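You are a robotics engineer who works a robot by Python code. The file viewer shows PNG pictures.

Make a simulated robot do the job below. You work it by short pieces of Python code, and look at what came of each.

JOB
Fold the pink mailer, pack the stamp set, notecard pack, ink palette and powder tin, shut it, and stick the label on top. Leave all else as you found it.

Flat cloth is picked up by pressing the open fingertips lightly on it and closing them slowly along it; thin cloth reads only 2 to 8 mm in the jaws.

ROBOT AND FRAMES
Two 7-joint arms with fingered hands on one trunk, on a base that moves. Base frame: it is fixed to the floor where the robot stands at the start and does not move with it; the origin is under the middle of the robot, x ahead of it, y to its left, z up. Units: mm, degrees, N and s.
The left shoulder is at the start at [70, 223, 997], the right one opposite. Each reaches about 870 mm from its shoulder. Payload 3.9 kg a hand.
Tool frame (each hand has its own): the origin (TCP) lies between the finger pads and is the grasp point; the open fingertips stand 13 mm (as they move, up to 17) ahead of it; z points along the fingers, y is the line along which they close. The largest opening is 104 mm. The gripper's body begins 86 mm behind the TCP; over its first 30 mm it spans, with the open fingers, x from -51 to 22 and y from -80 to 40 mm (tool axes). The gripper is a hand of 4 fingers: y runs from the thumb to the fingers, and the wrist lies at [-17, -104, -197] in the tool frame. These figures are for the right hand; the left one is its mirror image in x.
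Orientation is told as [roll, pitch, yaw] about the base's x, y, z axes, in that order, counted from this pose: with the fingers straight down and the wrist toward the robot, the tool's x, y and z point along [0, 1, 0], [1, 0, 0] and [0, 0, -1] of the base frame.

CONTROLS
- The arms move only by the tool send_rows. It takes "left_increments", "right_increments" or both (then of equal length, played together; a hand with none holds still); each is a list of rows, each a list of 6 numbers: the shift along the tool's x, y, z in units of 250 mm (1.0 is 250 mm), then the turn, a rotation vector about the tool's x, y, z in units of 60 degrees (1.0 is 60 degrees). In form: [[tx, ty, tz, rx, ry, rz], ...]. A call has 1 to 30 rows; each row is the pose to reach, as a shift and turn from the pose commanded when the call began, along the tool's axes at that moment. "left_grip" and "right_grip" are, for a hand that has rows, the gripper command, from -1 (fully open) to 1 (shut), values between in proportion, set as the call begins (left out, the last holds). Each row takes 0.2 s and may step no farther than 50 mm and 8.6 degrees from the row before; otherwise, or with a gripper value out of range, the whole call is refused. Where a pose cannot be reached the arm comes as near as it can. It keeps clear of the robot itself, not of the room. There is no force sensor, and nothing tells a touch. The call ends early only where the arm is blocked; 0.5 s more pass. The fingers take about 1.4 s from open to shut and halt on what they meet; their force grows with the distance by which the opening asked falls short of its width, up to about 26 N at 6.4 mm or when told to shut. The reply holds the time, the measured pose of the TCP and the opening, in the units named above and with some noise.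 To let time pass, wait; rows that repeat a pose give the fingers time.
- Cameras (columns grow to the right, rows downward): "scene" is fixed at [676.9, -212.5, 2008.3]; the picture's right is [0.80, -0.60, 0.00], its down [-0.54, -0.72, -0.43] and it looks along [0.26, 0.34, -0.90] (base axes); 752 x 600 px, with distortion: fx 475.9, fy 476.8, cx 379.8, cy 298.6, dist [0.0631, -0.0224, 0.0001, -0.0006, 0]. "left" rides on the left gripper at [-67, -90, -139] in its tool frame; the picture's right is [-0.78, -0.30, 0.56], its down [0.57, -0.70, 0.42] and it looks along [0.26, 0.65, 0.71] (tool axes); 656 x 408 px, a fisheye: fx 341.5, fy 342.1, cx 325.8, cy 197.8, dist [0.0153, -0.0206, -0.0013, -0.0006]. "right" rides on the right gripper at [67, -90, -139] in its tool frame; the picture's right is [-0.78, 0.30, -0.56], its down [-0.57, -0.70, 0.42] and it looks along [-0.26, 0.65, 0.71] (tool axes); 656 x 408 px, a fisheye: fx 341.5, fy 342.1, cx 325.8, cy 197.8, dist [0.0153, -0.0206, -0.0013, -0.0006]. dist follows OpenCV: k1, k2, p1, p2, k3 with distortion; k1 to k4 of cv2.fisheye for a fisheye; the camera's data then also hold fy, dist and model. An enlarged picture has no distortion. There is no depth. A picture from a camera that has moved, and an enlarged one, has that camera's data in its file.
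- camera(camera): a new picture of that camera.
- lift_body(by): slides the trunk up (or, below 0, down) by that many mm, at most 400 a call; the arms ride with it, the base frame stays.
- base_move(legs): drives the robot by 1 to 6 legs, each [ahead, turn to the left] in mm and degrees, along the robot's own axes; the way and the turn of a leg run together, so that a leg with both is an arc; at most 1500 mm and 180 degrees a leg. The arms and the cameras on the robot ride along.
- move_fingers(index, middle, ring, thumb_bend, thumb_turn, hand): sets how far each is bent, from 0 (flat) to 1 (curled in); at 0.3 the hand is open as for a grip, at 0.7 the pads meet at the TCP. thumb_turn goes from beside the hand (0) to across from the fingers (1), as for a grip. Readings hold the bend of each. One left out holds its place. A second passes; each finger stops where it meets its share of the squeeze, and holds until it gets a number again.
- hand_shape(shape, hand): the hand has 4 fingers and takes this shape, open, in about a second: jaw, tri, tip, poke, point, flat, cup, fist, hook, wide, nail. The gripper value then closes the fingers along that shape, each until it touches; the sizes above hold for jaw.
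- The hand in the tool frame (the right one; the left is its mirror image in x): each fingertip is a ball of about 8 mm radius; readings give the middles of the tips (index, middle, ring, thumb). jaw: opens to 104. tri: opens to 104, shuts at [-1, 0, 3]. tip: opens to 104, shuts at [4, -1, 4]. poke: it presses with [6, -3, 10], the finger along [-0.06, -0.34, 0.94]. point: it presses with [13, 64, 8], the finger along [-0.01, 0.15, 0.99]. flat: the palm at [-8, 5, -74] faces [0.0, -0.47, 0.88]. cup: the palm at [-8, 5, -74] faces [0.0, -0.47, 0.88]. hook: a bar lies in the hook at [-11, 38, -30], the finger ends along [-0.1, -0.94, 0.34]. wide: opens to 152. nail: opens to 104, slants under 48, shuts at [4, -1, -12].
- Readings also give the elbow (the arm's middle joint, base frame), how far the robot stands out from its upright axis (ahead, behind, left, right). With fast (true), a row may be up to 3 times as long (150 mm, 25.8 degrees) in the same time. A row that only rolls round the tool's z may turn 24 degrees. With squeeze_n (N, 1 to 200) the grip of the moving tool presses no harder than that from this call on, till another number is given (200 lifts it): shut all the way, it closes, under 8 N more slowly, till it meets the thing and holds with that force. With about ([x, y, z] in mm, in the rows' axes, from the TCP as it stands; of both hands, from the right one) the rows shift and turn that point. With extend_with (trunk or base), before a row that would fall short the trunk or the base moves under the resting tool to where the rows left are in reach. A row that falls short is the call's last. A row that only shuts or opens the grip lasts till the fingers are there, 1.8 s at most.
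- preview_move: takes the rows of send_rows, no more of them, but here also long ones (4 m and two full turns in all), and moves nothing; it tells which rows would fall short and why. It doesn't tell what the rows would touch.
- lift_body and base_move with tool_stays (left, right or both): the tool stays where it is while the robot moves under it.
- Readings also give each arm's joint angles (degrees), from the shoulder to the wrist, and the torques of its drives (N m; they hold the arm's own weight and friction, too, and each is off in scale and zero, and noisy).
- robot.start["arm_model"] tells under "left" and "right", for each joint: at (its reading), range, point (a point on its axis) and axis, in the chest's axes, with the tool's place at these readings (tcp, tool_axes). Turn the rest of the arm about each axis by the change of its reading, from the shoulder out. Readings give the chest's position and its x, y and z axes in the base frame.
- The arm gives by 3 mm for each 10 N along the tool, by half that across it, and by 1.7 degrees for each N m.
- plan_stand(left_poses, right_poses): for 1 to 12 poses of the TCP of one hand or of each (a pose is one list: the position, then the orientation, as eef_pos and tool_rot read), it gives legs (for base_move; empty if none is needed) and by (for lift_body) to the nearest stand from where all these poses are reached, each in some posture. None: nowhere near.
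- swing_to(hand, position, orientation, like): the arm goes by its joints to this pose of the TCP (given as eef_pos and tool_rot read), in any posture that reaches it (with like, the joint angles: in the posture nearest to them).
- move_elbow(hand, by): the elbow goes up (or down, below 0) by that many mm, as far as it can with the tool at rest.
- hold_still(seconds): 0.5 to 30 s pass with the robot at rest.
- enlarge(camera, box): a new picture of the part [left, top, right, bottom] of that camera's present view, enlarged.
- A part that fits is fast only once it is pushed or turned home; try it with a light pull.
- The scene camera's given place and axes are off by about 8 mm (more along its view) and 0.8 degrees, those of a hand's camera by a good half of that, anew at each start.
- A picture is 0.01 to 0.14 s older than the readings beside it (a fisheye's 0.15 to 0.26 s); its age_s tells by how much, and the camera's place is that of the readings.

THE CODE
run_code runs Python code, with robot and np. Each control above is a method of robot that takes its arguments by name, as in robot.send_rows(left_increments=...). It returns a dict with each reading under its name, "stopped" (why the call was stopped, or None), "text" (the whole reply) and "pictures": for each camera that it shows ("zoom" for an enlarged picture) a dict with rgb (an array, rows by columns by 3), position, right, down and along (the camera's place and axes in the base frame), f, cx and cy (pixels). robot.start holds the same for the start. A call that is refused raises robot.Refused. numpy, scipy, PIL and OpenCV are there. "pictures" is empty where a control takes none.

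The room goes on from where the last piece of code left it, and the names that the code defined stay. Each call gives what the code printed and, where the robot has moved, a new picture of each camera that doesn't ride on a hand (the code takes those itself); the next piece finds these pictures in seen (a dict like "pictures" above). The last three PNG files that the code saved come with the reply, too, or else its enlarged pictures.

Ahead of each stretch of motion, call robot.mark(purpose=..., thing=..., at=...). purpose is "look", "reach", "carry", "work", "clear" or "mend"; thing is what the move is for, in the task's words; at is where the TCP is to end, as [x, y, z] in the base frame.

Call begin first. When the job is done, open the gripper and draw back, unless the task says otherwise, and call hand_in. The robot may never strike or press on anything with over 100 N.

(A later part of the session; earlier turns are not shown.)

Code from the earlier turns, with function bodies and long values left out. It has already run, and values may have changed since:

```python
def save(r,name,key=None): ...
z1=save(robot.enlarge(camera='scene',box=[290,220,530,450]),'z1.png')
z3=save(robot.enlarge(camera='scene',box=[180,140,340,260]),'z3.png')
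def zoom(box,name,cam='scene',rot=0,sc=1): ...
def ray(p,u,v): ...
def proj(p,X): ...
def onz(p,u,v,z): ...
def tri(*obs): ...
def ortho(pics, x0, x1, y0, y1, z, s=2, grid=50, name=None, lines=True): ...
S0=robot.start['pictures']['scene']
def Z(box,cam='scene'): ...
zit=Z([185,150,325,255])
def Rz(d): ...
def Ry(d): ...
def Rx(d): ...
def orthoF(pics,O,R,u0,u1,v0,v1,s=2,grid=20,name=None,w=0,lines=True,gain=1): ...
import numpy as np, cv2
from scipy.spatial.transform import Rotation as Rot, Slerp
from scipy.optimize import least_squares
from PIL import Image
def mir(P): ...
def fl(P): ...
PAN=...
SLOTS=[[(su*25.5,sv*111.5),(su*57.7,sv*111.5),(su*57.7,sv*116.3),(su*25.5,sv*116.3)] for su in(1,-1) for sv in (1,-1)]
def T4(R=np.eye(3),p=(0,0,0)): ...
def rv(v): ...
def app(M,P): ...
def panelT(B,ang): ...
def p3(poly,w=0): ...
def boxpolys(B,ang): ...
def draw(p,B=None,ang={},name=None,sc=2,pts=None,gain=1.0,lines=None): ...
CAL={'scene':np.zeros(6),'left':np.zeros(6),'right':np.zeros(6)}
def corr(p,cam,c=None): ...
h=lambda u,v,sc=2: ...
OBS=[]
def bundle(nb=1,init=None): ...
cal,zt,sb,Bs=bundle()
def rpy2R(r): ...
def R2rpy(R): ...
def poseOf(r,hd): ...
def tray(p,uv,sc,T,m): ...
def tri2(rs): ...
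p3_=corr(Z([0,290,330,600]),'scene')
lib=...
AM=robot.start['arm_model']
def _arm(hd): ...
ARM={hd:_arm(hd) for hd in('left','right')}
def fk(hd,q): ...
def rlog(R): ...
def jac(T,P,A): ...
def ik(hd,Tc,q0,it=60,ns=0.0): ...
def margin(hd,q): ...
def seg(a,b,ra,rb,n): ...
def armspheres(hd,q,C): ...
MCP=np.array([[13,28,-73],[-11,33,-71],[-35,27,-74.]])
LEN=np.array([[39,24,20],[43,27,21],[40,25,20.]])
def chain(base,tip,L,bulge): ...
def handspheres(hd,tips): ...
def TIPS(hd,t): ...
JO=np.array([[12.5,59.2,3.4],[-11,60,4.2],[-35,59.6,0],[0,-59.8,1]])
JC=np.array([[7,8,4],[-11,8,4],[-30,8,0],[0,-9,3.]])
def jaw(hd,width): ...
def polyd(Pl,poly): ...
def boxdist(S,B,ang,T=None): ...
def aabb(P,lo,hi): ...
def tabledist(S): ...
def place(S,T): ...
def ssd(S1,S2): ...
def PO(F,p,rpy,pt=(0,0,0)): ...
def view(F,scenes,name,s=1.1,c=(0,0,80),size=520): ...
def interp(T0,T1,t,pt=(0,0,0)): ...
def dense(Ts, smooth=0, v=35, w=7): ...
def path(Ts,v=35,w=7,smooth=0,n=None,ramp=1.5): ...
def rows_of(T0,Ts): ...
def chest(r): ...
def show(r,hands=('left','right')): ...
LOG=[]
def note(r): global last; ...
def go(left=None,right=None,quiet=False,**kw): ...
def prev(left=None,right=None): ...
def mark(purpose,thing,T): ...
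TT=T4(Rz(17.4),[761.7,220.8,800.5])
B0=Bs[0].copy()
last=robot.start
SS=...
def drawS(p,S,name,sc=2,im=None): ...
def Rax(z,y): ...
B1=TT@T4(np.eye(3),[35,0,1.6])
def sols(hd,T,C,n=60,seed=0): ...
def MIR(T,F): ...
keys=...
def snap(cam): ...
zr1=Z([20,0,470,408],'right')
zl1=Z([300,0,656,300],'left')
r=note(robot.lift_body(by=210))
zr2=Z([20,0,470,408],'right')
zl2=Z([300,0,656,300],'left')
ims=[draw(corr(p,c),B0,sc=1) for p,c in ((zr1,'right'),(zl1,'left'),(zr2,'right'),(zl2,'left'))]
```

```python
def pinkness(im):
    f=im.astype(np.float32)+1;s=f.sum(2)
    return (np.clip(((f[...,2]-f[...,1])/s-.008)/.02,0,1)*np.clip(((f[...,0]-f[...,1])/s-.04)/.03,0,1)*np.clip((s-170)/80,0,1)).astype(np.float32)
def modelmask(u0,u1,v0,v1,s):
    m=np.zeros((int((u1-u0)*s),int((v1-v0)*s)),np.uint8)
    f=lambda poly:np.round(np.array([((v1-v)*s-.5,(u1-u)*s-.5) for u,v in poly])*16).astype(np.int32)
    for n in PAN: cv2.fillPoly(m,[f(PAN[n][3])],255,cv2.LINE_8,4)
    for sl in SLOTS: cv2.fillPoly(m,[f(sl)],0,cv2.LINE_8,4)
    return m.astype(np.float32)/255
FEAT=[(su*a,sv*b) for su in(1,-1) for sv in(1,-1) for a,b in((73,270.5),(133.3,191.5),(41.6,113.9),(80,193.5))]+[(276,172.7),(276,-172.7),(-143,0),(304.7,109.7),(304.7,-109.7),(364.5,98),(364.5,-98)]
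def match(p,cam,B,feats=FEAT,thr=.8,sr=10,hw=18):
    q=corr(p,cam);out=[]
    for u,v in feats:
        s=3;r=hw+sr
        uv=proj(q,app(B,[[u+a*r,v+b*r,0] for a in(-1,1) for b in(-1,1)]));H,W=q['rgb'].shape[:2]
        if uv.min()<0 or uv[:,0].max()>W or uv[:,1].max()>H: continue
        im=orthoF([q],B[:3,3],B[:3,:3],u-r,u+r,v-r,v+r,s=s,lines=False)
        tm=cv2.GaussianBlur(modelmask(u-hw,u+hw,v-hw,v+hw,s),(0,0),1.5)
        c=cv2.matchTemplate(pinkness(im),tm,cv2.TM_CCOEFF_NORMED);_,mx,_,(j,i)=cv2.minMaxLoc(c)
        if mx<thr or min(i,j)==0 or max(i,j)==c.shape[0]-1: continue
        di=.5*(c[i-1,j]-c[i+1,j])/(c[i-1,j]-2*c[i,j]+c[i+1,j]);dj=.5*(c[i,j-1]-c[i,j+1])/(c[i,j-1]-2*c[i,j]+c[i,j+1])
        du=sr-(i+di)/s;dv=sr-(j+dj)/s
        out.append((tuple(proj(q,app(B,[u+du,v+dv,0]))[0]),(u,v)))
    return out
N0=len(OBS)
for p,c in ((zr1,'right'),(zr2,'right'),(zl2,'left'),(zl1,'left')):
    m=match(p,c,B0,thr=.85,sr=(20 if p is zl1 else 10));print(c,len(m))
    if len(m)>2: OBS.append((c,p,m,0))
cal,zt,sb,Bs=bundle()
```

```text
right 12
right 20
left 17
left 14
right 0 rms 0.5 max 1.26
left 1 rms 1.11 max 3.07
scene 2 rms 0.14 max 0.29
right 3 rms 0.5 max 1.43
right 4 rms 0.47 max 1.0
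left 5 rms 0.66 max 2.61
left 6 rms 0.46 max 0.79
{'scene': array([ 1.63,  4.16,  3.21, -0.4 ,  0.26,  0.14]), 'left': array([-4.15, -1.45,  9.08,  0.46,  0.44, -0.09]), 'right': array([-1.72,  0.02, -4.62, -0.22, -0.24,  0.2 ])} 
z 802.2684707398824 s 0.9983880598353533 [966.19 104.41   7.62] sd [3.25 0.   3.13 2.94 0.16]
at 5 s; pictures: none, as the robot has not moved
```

```python
CAL.update(cal);B0=Bs[0].copy()
Sc=corr(S0,'scene')
# table edges again
c1=onz(corr(Z([300,400,600,600]),'scene'),*h(508,333,1.6),800.5);c2=onz(Sc,169.5,257,800.5)
print(app(np.linalg.inv(TT),[c1,c2]))
_=orthoF([Sc]+[corr(t,'scene') for t in (z1,z3,zit)],TT[:3,3],TT[:3,:3],-60,620,-450,560,s=1.4,grid=50,name='a.png')
_=orthoF([corr(zr2,'right'),corr(zr1,'right')],TT[:3,3],TT[:3,:3],-60,620,-450,560,s=1.4,grid=50,name='b.png')
C=chest(last)
CMD={hd:poseOf(last,hd) for hd in('left','right')}
def track(hd,Ts,q0,C,ns=1):
    Q=[];q=np.array(q0,float);E=[]
    for T in Ts:
        q,e=ik(hd,np.linalg.inv(C)@T,q,ns=ns);Q.append(q);E.append(e)
    return np.array(Q),np.array(E)
B1=TT@T4(np.eye(3),[35,-20,1.7])
Tpre=PO(B0,[-30,-10,75],[0,0,0])
S=[q for q in sols('right',Tpre,C,n=100) if q[5]<0];S.sort(key=lambda q:-margin('right',q))
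for q in S[:30:3]:
    Q,E=track('right',path([Tpre,PO(B0,[-30,-10,14],[0,0,0]),PO(B1,[-30,-10,14],[0,0,0]),PO(B1,[-30,-10,14],[0,-25,0]),PO(B1,[-10,-45,14],[0,0,90])]),q,C)
    print(q.round(0),fk('right',q)[1][3].round(0),min(margin('right',a) for a in Q).round(0),Q[-1].round(0),E.max().round(1))
```

```text
[[  -1.8 -384.1    0. ]
 [   6.   497.3    0. ]]
[ 41.  47. -56. 104.  24. -75.  73.] [ 267. -394. -140.] 6.0 [  99.   39. -141.   94.   30.   22.   51.] 0.0
[ 54.  55. -73. 106.  31. -68.  85.] [ 290. -410.  -77.] 16.0 [  92.   44. -131.   89.    3.   23.   71.] 0.0
[ 57.  56. -76. 106.  32. -67.  86.] [ 294. -410.  -67.] 18.0 [  90.   45. -129.   89.   -1.   24.   74.] 0.0
[ 62.  58. -82. 107.  34. -65.  90.] [ 300. -410.  -47.] 22.0 [  88.   46. -125.   87.   -9.   25.   80.] 0.0
[ 33.  39. -46. 103.  18. -78.  65.] [ 250. -371. -180.] 1.0 [ 103.   35. -145.   96.   44.   23.   41.] 0.0
[ 30.  34. -41. 102.  14. -80.  59.] [ 240. -352. -202.] 1.0 [ 103.   35. -145.   96.   44.   23.   41.] 0.0
[ 26.  26. -34. 100.   8. -82.  52.] [ 228. -323. -227.] 30.0 [ 74.  51. -94. 100. 108. -33. -43.] 0.0
[  88.   57. -114.  108.   40.  -51.  107.] [ 329. -381.   49.] 16.0 [  72.   49. -102.   82.  -43.   34.  102.] 0.0
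[ 21.  10. -22.  98.  -5. -83.  38.] [ 207. -254. -257.] 26.0 [ 54.  49. -70. 101.  91. -48. -39.] 0.0
[ 22.  13. -24.  98.  -2. -83.  41.] [ 210. -268. -253.] 29.0 [ 57.  50. -75. 101.  94. -45. -39.] 0.0
at 5 s; pictures: a.png, b.png
```

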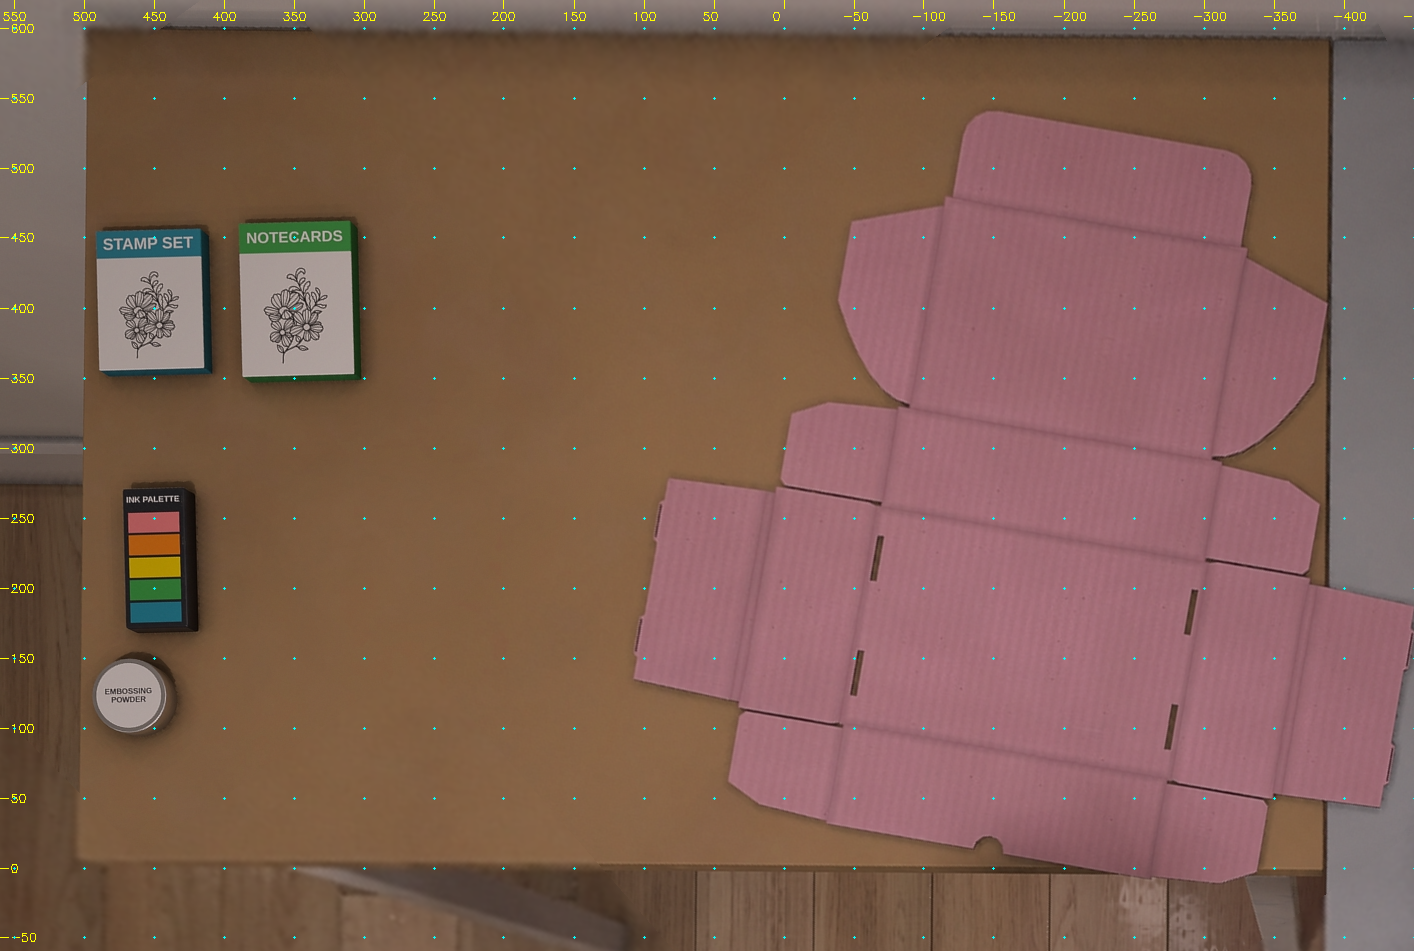

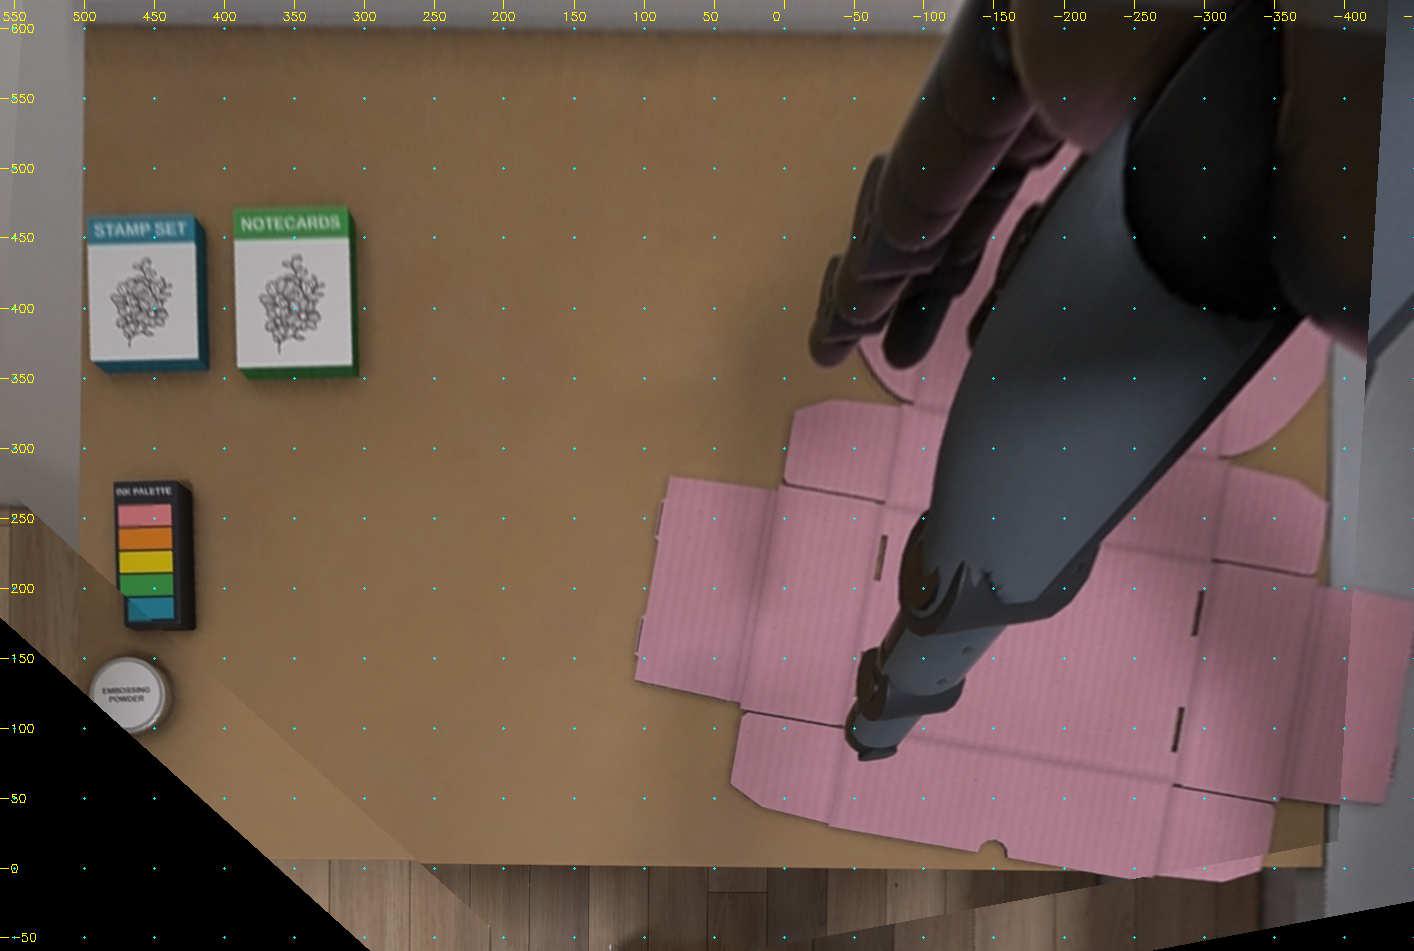

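```python
TT=TT@T4(Rz(-.45),[2,0,0])
B1=TT@T4(np.eye(3),[35,-20,1.7])
def swing(hd,T,like=None):
    kw={} if like is None else dict(like=[float(a) for a in like])
    r=note(robot.swing_to(hand=hd,position=[float(a) for a in T[:3,3]],orientation=[float(a) for a in R2rpy(T[:3,:3])],**kw))
    if r['stopped']: print(r['text']);raise RuntimeError('stopped')
    CMD[hd]=T;show(r,[hd]);return r
Tpre=PO(B0,[-30,-10,110],[0,0,0])
mark('reach','pink mailer',PO(B0,[-30,-10,14],[0,0,0]))
r=swing('right',Tpre,[26,26,-34,100,8,-82,52])
zr3=Z([20,0,470,408],'right');R3=snap('right')
draw(corr(zr3,'right'),B0,name='a.png',sc=1.6)
m=match(zr3,'right',B0,thr=.85);print(len(m))
```

```text
t 9.5 stopped None chest [303.9, 46.0, 1207.8]
right table [ 129.1 -175.3  111.8] [ 0.1  0.3 -9.4] err(table) [0.6 0.6 0. ] rot [0.3 0.1 0.1] w 103.8
   q [28.8, 27.7, -33.2, 103.6, 11.1, -86.6, 52.4] tau [17.84, 3.37, 8.7, 4.57, -1.21, 0.24, -0.01] 
   tips [[12.7, 59.1, 3.2], [-11.5, 60.1, 3.8], [-35.0, 59.1, -0.6], [0.0, -60.0, 1.3]] [0.3, 0.3, 0.3, 0.3, 0.98]
11
at 9 s; pictures: scene, a.png
```

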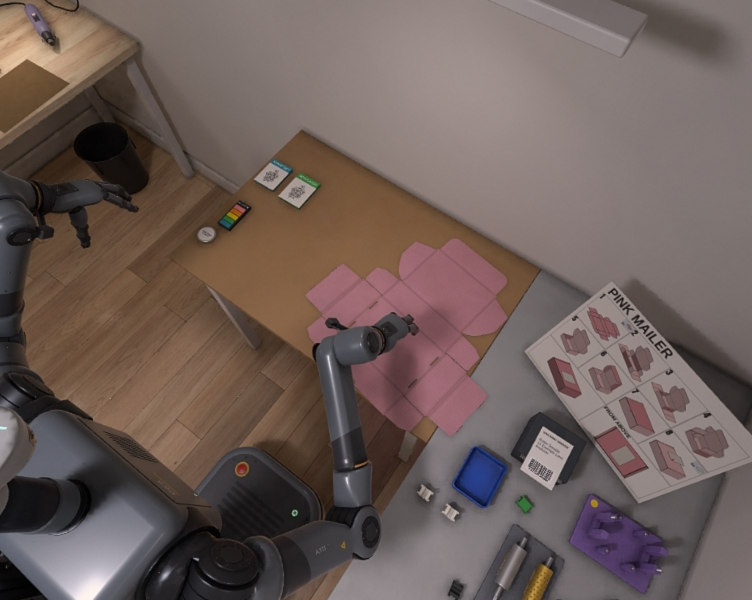

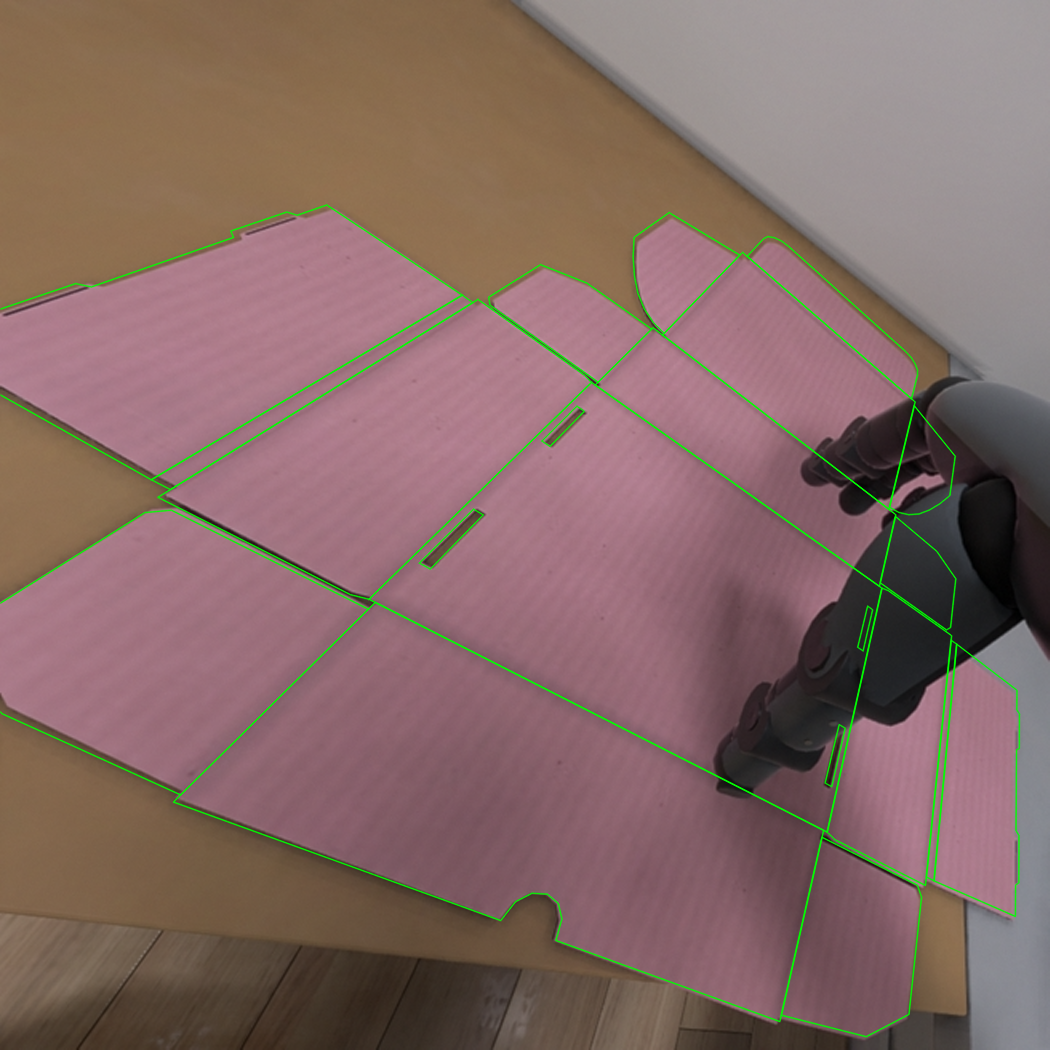

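```python
OBS.append(('right',zr3,m,0))
cal,zt,sb,Bs=bundle();CAL.update(cal);B0=Bs[0].copy()
def gw(w): return float(np.clip(1-2*w/104,-1,1))
T1=PO(B0,[-30,-10,22],[0,0,0])
r=go(right=path([CMD['right'],T1],v=22),right_grip=gw(60))
def tipsW(r,hd,F=None):
    P=app(poseOf(r,hd),r[hd+'_fingertips']);return P if F is None else app(np.linalg.inv(F),P)
print(tipsW(r,'right',B0))
zr4=Z([20,0,470,408],'right')
draw(corr(zr4,'right'),B0,name='a.png',sc=1.6)
```

```text
right 0 rms 0.52 max 1.37
left 1 rms 1.11 max 3.02
scene 2 rms 0.14 max 0.3
right 3 rms 0.49 max 1.26
right 4 rms 0.45 max 1.08
left 5 rms 0.65 max 2.58
left 6 rms 0.46 max 0.77
right 7 rms 0.47 max 1.06
{'scene': array([ 3.33,  3.77,  1.66, -0.39,  0.27,  0.11]), 'left': array([-3.83, -1.35, 10.21,  0.45,  0.42, -0.12]), 'right': array([-0.88,  0.22, -3.94, -0.06, -0.3 ,  0.14])} 
z 800.3810468379676 s 1.001327602686113 [968.5  103.95   7.65] sd [3.02 0.   2.77 2.57 0.14]
t 11.0 stopped None chest [303.9, 46.1, 1207.9]
right table [ 131.8 -176.    22.4] [-0.   0.2 -9.2] err(table) [1.3 1.1 0.5] rot [ 0.2 -0.  -0. ] w 59.6
   q [24.4, 25.8, -37.3, 94.0, 5.9, -74.2, 54.6] tau [16.73, 3.57, 8.34, 5.24, -1.27, 0.25, 0.0] 
   tips [[10.1, 38.3, 3.9], [-11.1, 38.2, 3.4], [-32.7, 37.8, -0.1], [0.6, -37.5, 3.2]] [0.47, 0.47, 0.47, 0.47, 1.0]
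[[  9.4   1.5  18.5]
 [  9.3 -19.7  19. ]
 [  8.9 -41.3  22.5]
 [-66.4  -8.1  19.4]]
at 11 s; pictures: scene, a.png
```

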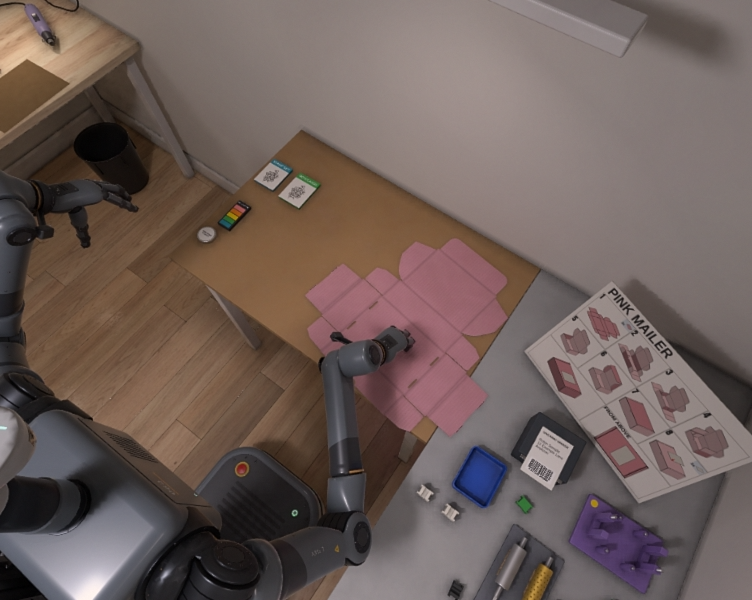

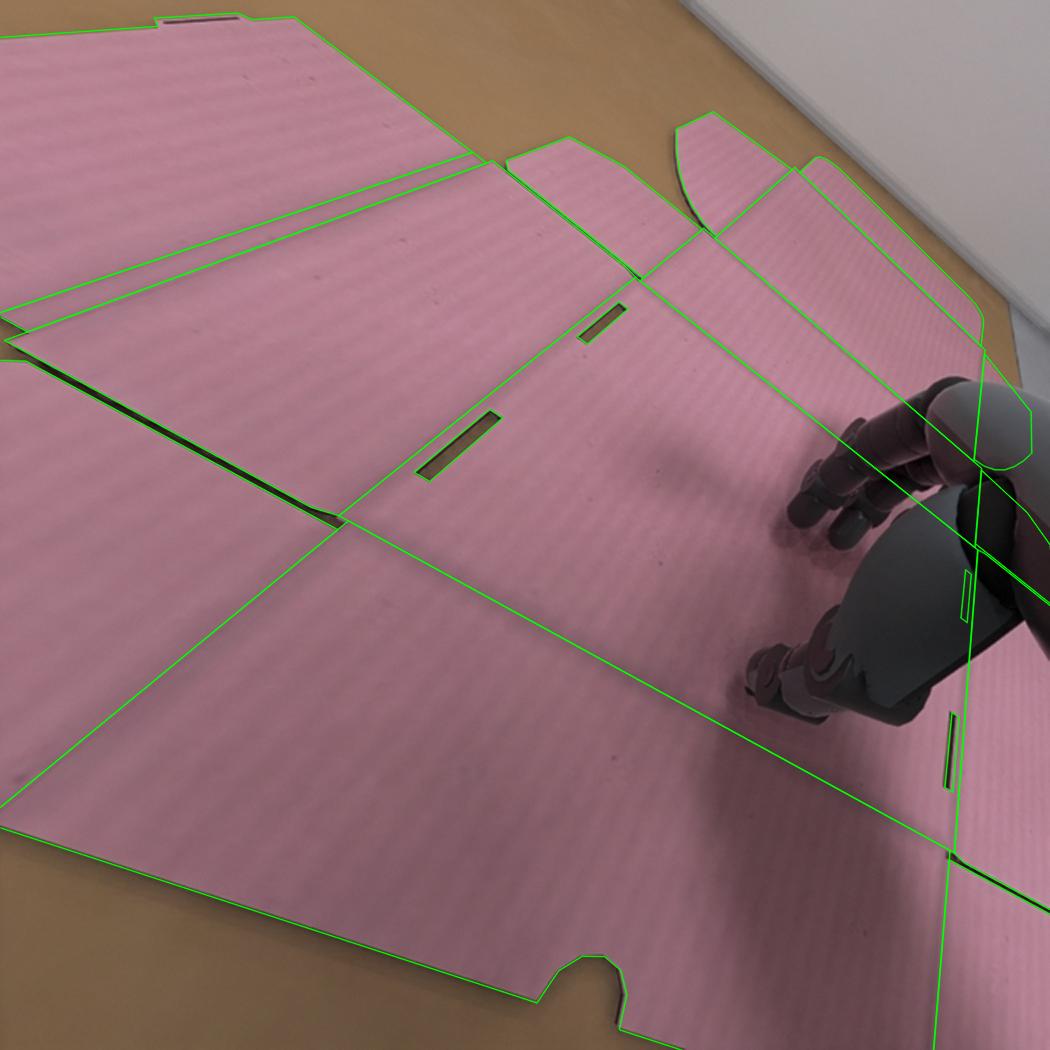

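```python
def force(r,r0,hd):
    T,P,A=fk(hd,r[hd+'_joint angles']);J=np.cross(A,T[:3,3]-P)/1000
    d=np.array(r[hd+'_joint torques'])-np.array(r0[hd+'_joint torques']);w=1/np.array([.6,.5,.25,.3,.1,.07,.05])
    F=-np.linalg.lstsq(J*w[:,None],d*w,rcond=None)[0]
    return TT[:3,:3].T@chest(r)[:3,:3]@F
r_free=r
for w in (10,7.5,5):
    r=go(right=path([CMD['right'],PO(B0,[-30,-10,w],[0,0,0])],v=8,ramp=.5))
    F=force(r,r_free,'right');print('w',w,'F',F,tipsW(r,'right',B0)[:,2])
    if F[2]>5: break
```

```text
t 11.8 stopped None chest [302.9, 45.7, 1207.7]
right table [ 132.6 -175.4   14.5] [ 0.1  0.  -9.2] err(table) [2.1 1.7 4.6] rot [ 0.   0.1 -0. ] w 59.6
   q [24.1, 25.4, -37.7, 92.7, 5.1, -72.7, 55.0] tau [13.05, 2.36, 5.37, 3.59, -0.2, -0.05, -0.05] 
   tips [[10.1, 38.3, 3.9], [-11.2, 36.1, 3.8], [-32.7, 37.8, -0.1], [0.6, -37.5, 3.2]] [0.47, 0.47, 0.47, 0.47, 1.0]
w 10 F [ 1.3 -2.   6.5] [10.7 10.8 14.7 11.4]
at 12 s; pictures: scene
```

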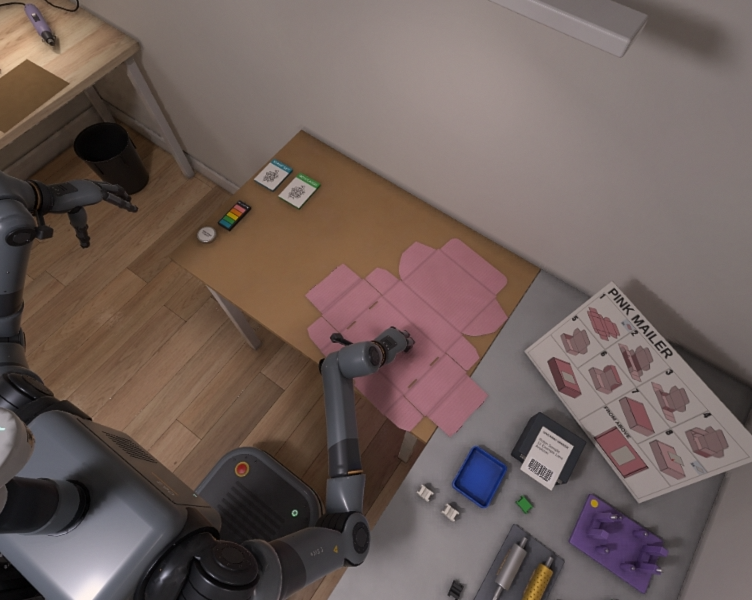

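```python
a=zoom([300,130,460,370],'a.png',cam='right',sc=1.6)
b=zoom([355,290,455,370],'b.png',sc=1.6)
```

```text
at 12 s; pictures: a.png, b.png
```

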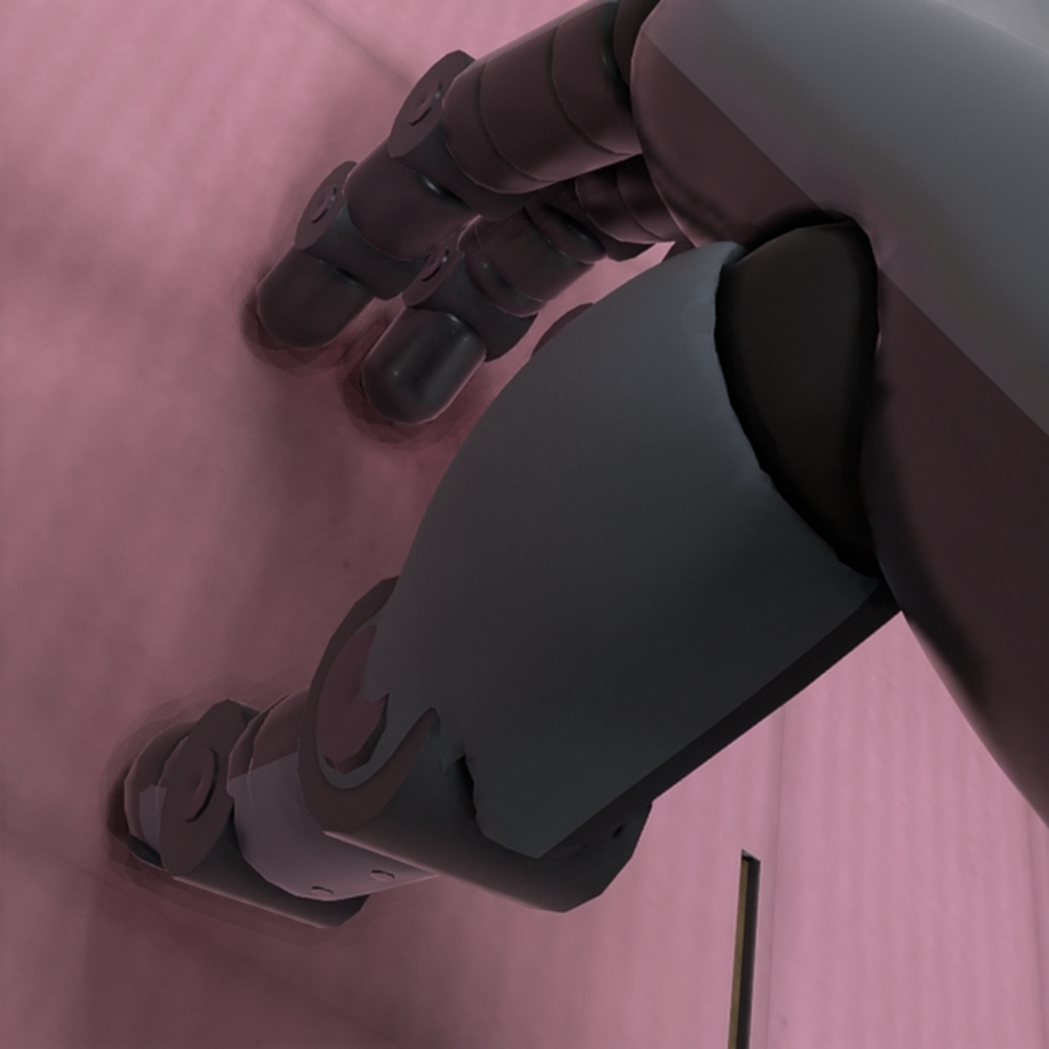

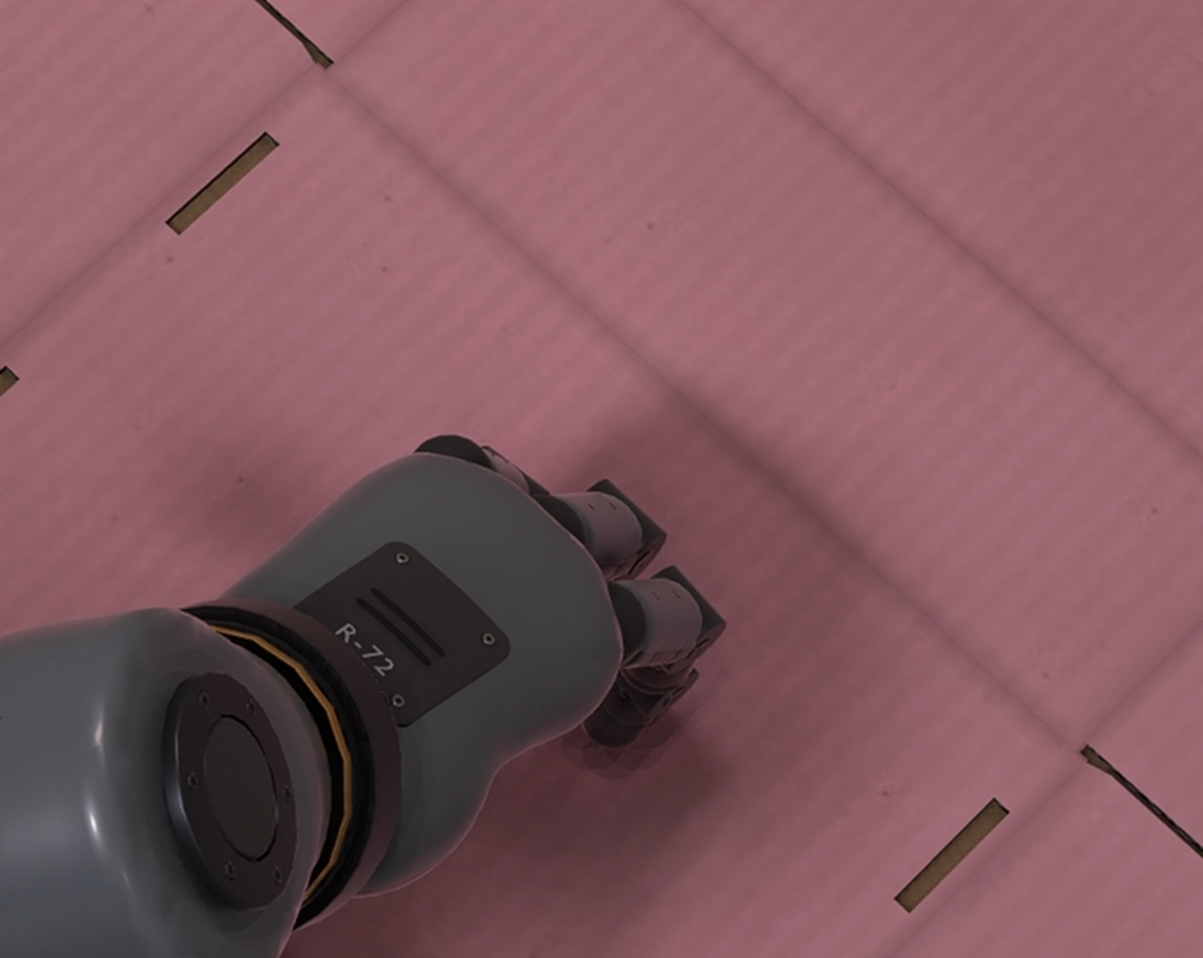

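```python
TT[2,3]=800.6
B1=TT@T4(np.eye(3),[35,-20,0]);B1[2,3]=B0[2,3]
Hrel=np.linalg.inv(B0)@PO(B0,[-30,-10,9.5],[0,-1,0])
mark('carry','pink mailer',B1@Hrel)
Bm=interp(B0,B1,.55)
P=[B0@Hrel]+path([B0@Hrel,Bm@Hrel],v=18)
r=go(right=P);print(force(r,r_free,'right'))
def fitflat(B,pics,thr=.8,sr=14):
    obs=[(corr(p,c),match(p,c,B,thr=thr,sr=sr)) for p,c in pics];print([len(m) for q,m in obs])
    def res(x):
        Bx=B@T4(Rz(x[2]),[x[0],x[1],0]);return np.concatenate([(proj(q,app(Bx,p3([b for a,b in m])))-np.array([a for a,b in m])).ravel() for q,m in obs if m])
    s=least_squares(res,np.zeros(3),loss='soft_l1');print('shift',s.x,'rms',np.sqrt((s.fun**2).mean()));return B@T4(Rz(s.x[2]),[s.x[0],s.x[1],0])
zs=Z([240,190,510,440]);draw(corr(zs,'scene'),Bm,name='a.png',sc=1.6)
Bf=fitflat(Bm,[(zs,'scene')])
```

```text
t 14.0 stopped None chest [302.5, 44.9, 1207.6]
right table [ 62.2 -98.6  13.8] [-0.2 -0.9 -4.2] err(table) [ 0.9 -2.4  4.5] rot [ 0.1 -0.2  0.1] w 49.3
   q [19.1, 22.0, -45.8, 102.5, -3.0, -78.1, 58.8] tau [10.4, -2.14, 1.57, 2.97, 0.38, 0.45, 0.18] 
   tips [[10.6, 31.9, 3.5], [-11.2, 34.7, 4.2], [-32.7, 37.8, -0.1], [-4.1, -32.4, 2.5]] [0.51, 0.49, 0.47, 0.51, 1.0]
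[ 3.7 -6.9  9.2]
[0]
Traceback (most recent call last):
  File "code22", line 15, in <module>
    Bf=fitflat(Bm,[(zs,'scene')])
  File "code22", line 13, in fitflat
    s=least_squares(res,np.zeros(3),loss='soft_l1');print('shift',s.x,'rms',np.sqrt((s.fun**2).mean()));return B@T4(Rz(s.x[2]),[s.x[0],s.x[1],0])
  File "code22", line 12, in res
    Bx=B@T4(Rz(x[2]),[x[0],x[1],0]);return np.concatenate([(proj(q,app(Bx,p3([b for a,b in m])))-np.array([a for a,b in m])).ravel() for q,m in obs if m])
                                           ~~~~~~~~~~~~~~^^^^^^^^^^^^^^^^^^^^^^^^^^^^^^^^^^^^^^^^^^^^^^^^^^^^^^^^^^^^^^^^^^^^^^^^^^^^^^^^^^^^^^^^^^^^^^^^^
ValueError: need at least one array to concatenate
at 14 s; pictures: scene, a.png
```

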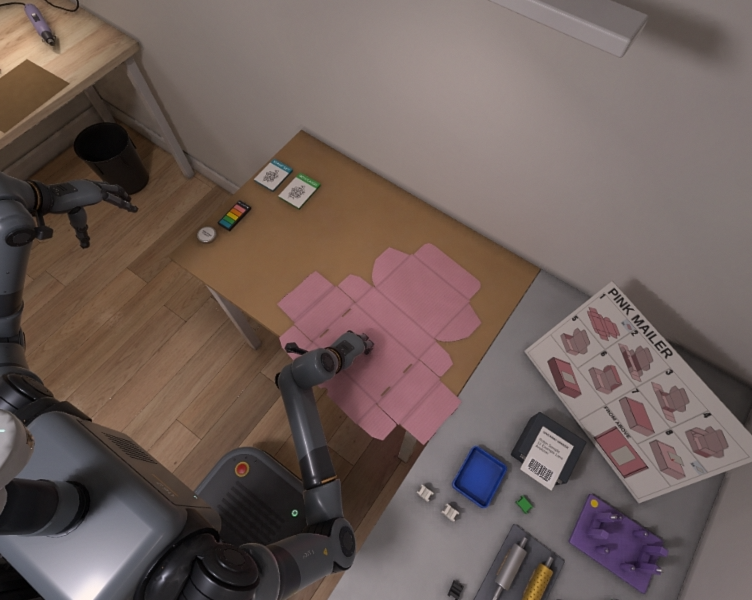

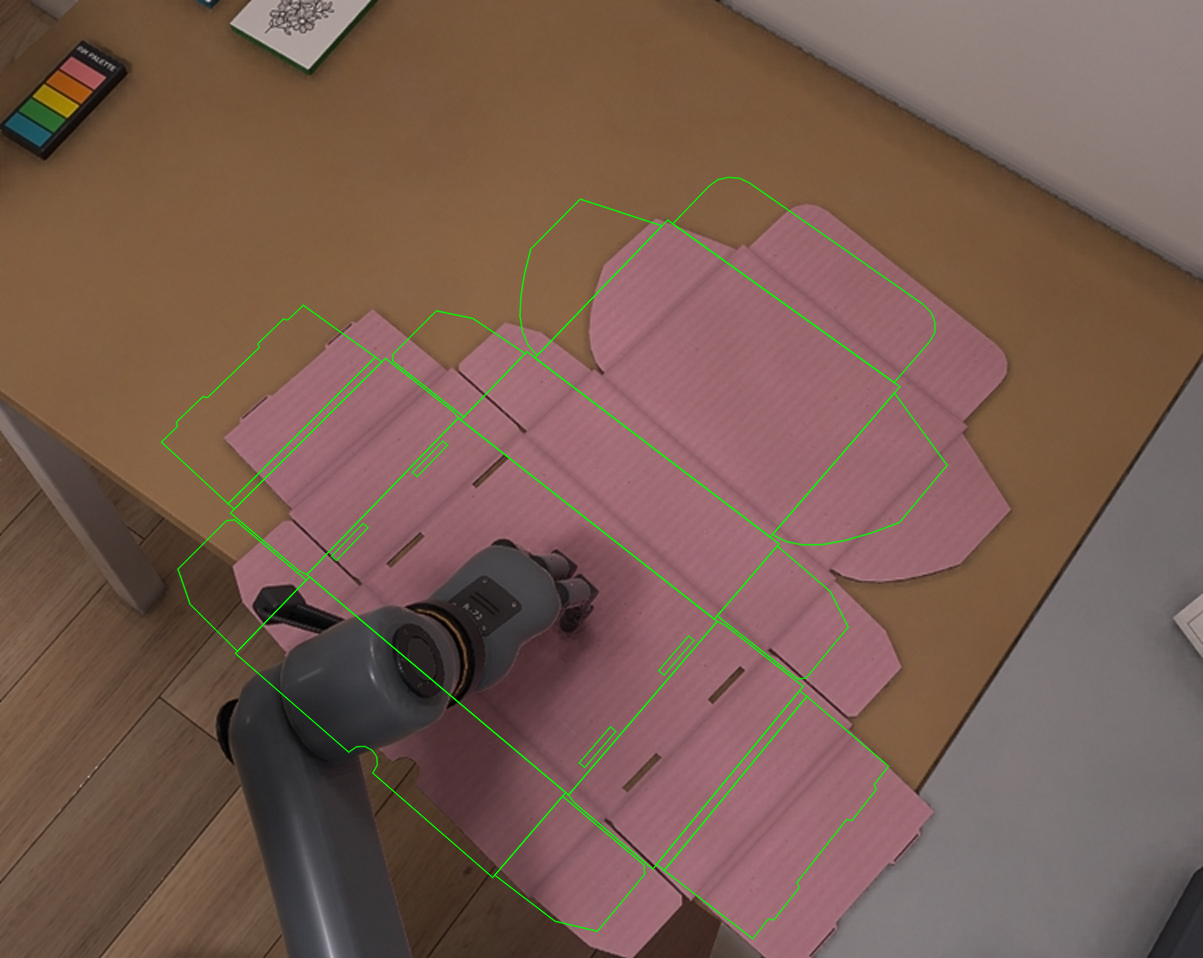

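```python
def coarse(p,cam,prs,z,sc=1.6):
    q=corr(p,cam);W=np.array([onz(q,*h(*a,sc),z)[:2] for a,b in prs]);L=np.array([b for a,b in prs],float)
    Hm=(L-L.mean(0)).T@(W-W.mean(0));th=np.degrees(np.arctan2(Hm[0,1]-Hm[1,0],Hm[0,0]+Hm[1,1]))
    R=Rz(th);t=W.mean(0)-R[:2,:2]@L.mean(0);return T4(R,[t[0],t[1],z])
def inT(B): M=np.linalg.inv(TT)@B;return M[:3,3],Rot.from_matrix(M[:3,:3]).as_euler('xyz',degrees=True)
Bf=coarse(zs,'scene',[((225,438),(-73,270.5)),((373,311),(73,270.5)),((1011,510),(276,-172.7)),((933,813),(73,-270.5))],B0[2,3])
zr5=Z([20,0,470,408],'right')
Bf=fitflat(Bf,[(zs,'scene'),(zr5,'right')]);print(inT(B0),inT(Bm),inT(Bf))
print(tipsW(last,'right',Bf))
a=zoom([300,130,460,370],'a.png',cam='right',sc=1.6)
```

```text
[19, 10]
shift [0.1 1.3 0.1] rms 0.9439560323733277
(array([ 161.7, -172.1,   -0.2]), array([ 0. ,  0. , -9.3])) (array([ 92. , -88.4,  -0.2]), array([ 0. ,  0. , -4.2])) (array([ 102.1, -125.5,   -0.2]), array([ 0. ,  0. , -7.9]))
[[-11.9  33.7  11. ]
 [ -7.7  12.2  10.4]
 [ -3.3  -9.1  14.8]
 [-75.2  15.   11. ]]
at 14 s; pictures: a.png
```

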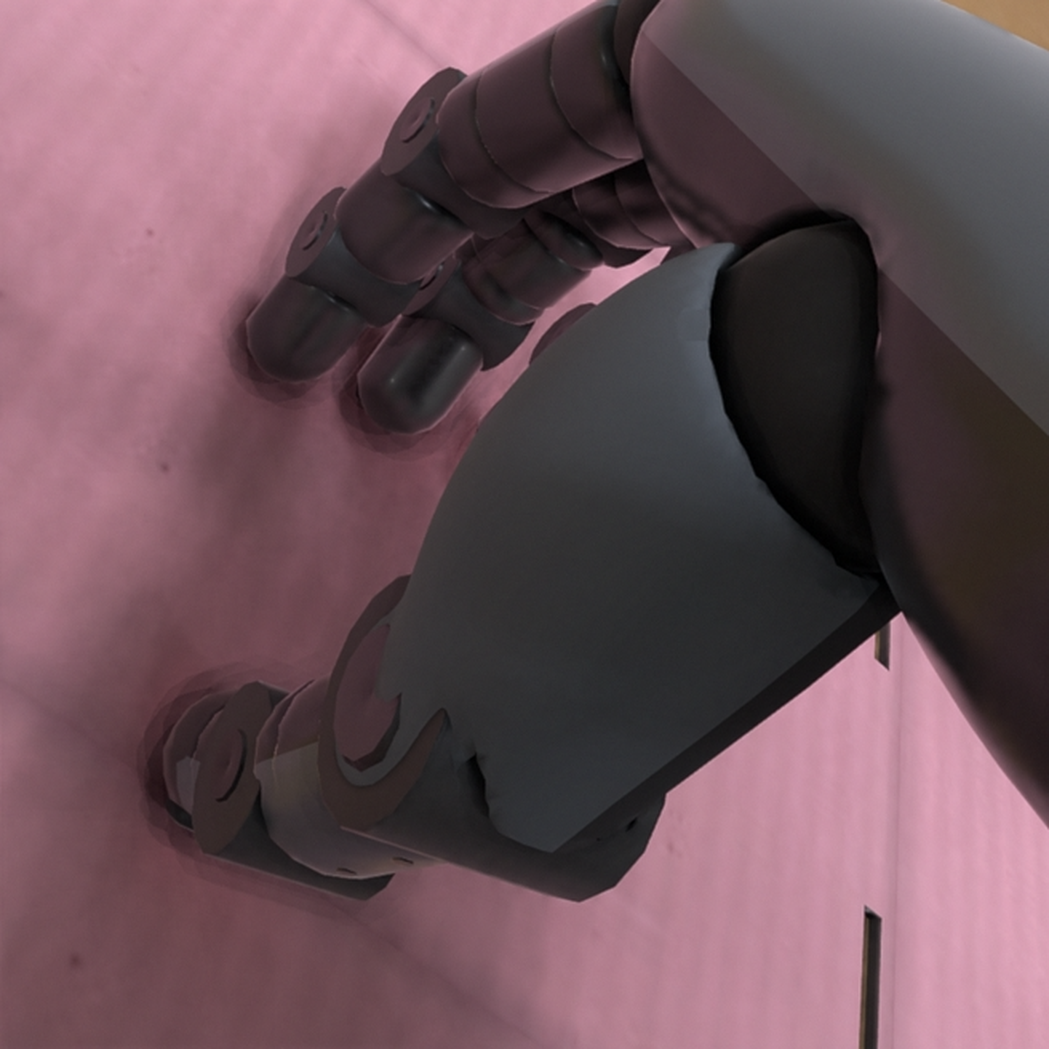

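```python
Hrel=np.linalg.inv(Bf)@PO(Bf,[-4,40,7],[0,-1.2,0])
up=lambda T,d:T4(np.eye(3),[0,0,d])@T
mark('mend','pink mailer',Bf@Hrel)
r=go(right=path([CMD['right'],up(CMD['right'],20),up(Bf@Hrel,22),up(Bf@Hrel,12)],v=16,smooth=1),right_grip=-1);r_free=r
r=go(right=path([CMD['right'],Bf@Hrel],v=8,ramp=.5));print(force(r,r_free,'right'),tipsW(r,'right',Bf))
```

```text
t 15.7 stopped None chest [303.5, 46.1, 1207.6]
right table [104.2 -85.2  18.4] [-0.2 -1.1 -7.8] err(table) [ 0.6  0.2 -0.4] rot [ 0.1 -0.2 -0.1] w 93.5
   q [25.5, 17.2, -44.7, 93.0, -2.9, -77.9, 60.9] tau [16.37, -0.45, 6.7, 5.02, -1.23, 0.18, -0.01] 
   tips [[12.1, 58.3, 2.8], [-10.7, 59.9, 4.5], [-34.5, 58.9, 1.6], [-0.1, -59.7, 1.0]] [0.3, 0.3, 0.3, 0.37, 0.98]
t 16.9 stopped None chest [303.3, 43.7, 1208.2]
right table [103.3 -85.5  12.6] [-0.1 -2.1 -7.8] err(table) [-0.3 -0.2  5.8] rot [-0.9 -0.1 -0.1] w 93.3
   q [25.2, 17.9, -45.7, 92.3, -3.5, -76.3, 62.2] tau [10.03, 1.19, 4.4, 2.69, 0.17, -0.17, -0.03] 
   tips [[12.1, 58.3, 2.8], [-10.7, 59.9, 4.5], [-34.5, 58.9, 1.6], [-0.1, -59.7, 1.0]] [0.3, 0.3, 0.3, 0.37, 0.98]
[ 0.2 -1.1  9. ] [[ 54.1  51.9  12.1]
 [ 55.8  29.1  10.5]
 [ 54.7   5.3  13.4]
 [-63.9  39.6   9.6]]
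at 17 s; pictures: scene
```

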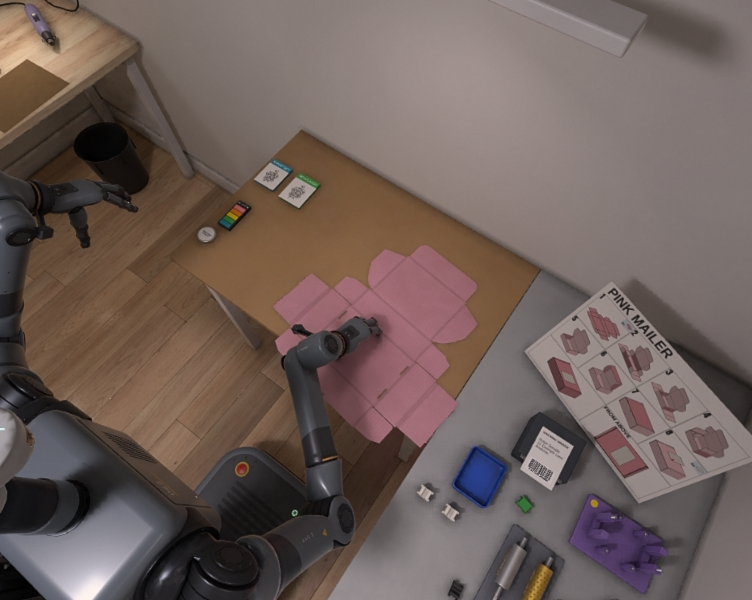

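```python
Hrel=np.linalg.inv(Bf)@PO(Bf,[-4,40,5],[0,0.3,0])
B1=TT@T4(np.eye(3),[35,-90,0]);B1[2,3]=B0[2,3]
mark('carry','pink mailer',B1@Hrel)
r=go(right=[Bf@Hrel]+path([Bf@Hrel,B1@Hrel],v=13,w=2));print(force(r,r_free,'right'))
zs=Z([230,190,500,440]);zr5=Z([20,0,470,408],'right')
draw(corr(zs,'scene'),B1,name='a.png',sc=1.6)
Bf=fitflat(B1,[(zs,'scene'),(zr5,'right')],sr=20);print(inT(Bf),tipsW(r,'right',Bf))
```

```text
t 20.4 stopped None chest [303.1, 45.2, 1208.1]
right table [ 35.7 -49.7  13.8] [-0.3 -1.5 -0.6] err(table) [4.7 0.3 9. ] rot [-1.8 -0.3  0.6] w 89.7
   q [18.6, 18.4, -50.9, 103.3, -7.0, -79.4, 59.9] tau [2.86, -1.17, -1.86, 1.69, 2.66, -0.41, -0.08] 
   tips [[12.1, 58.3, 2.8], [-11.8, 58.8, 3.4], [-34.5, 58.9, 1.6], [0.7, -55.0, 1.7]] [0.3, 0.31, 0.3, 0.4, 0.98]
[10.2 -6.6 15.7]
[0, 2]
shift [-21.3   2.3   0.4] rms 2.798449307411093
(array([ 13.7, -87.7,  -0.2]), array([0. , 0. , 0.4])) [[ 80.8  49.   12.7]
 [ 80.9  25.1  12.2]
 [ 80.5   2.4  14.1]
 [-32.7  39.5  10.9]]
at 22 s; pictures: scene, a.png
```

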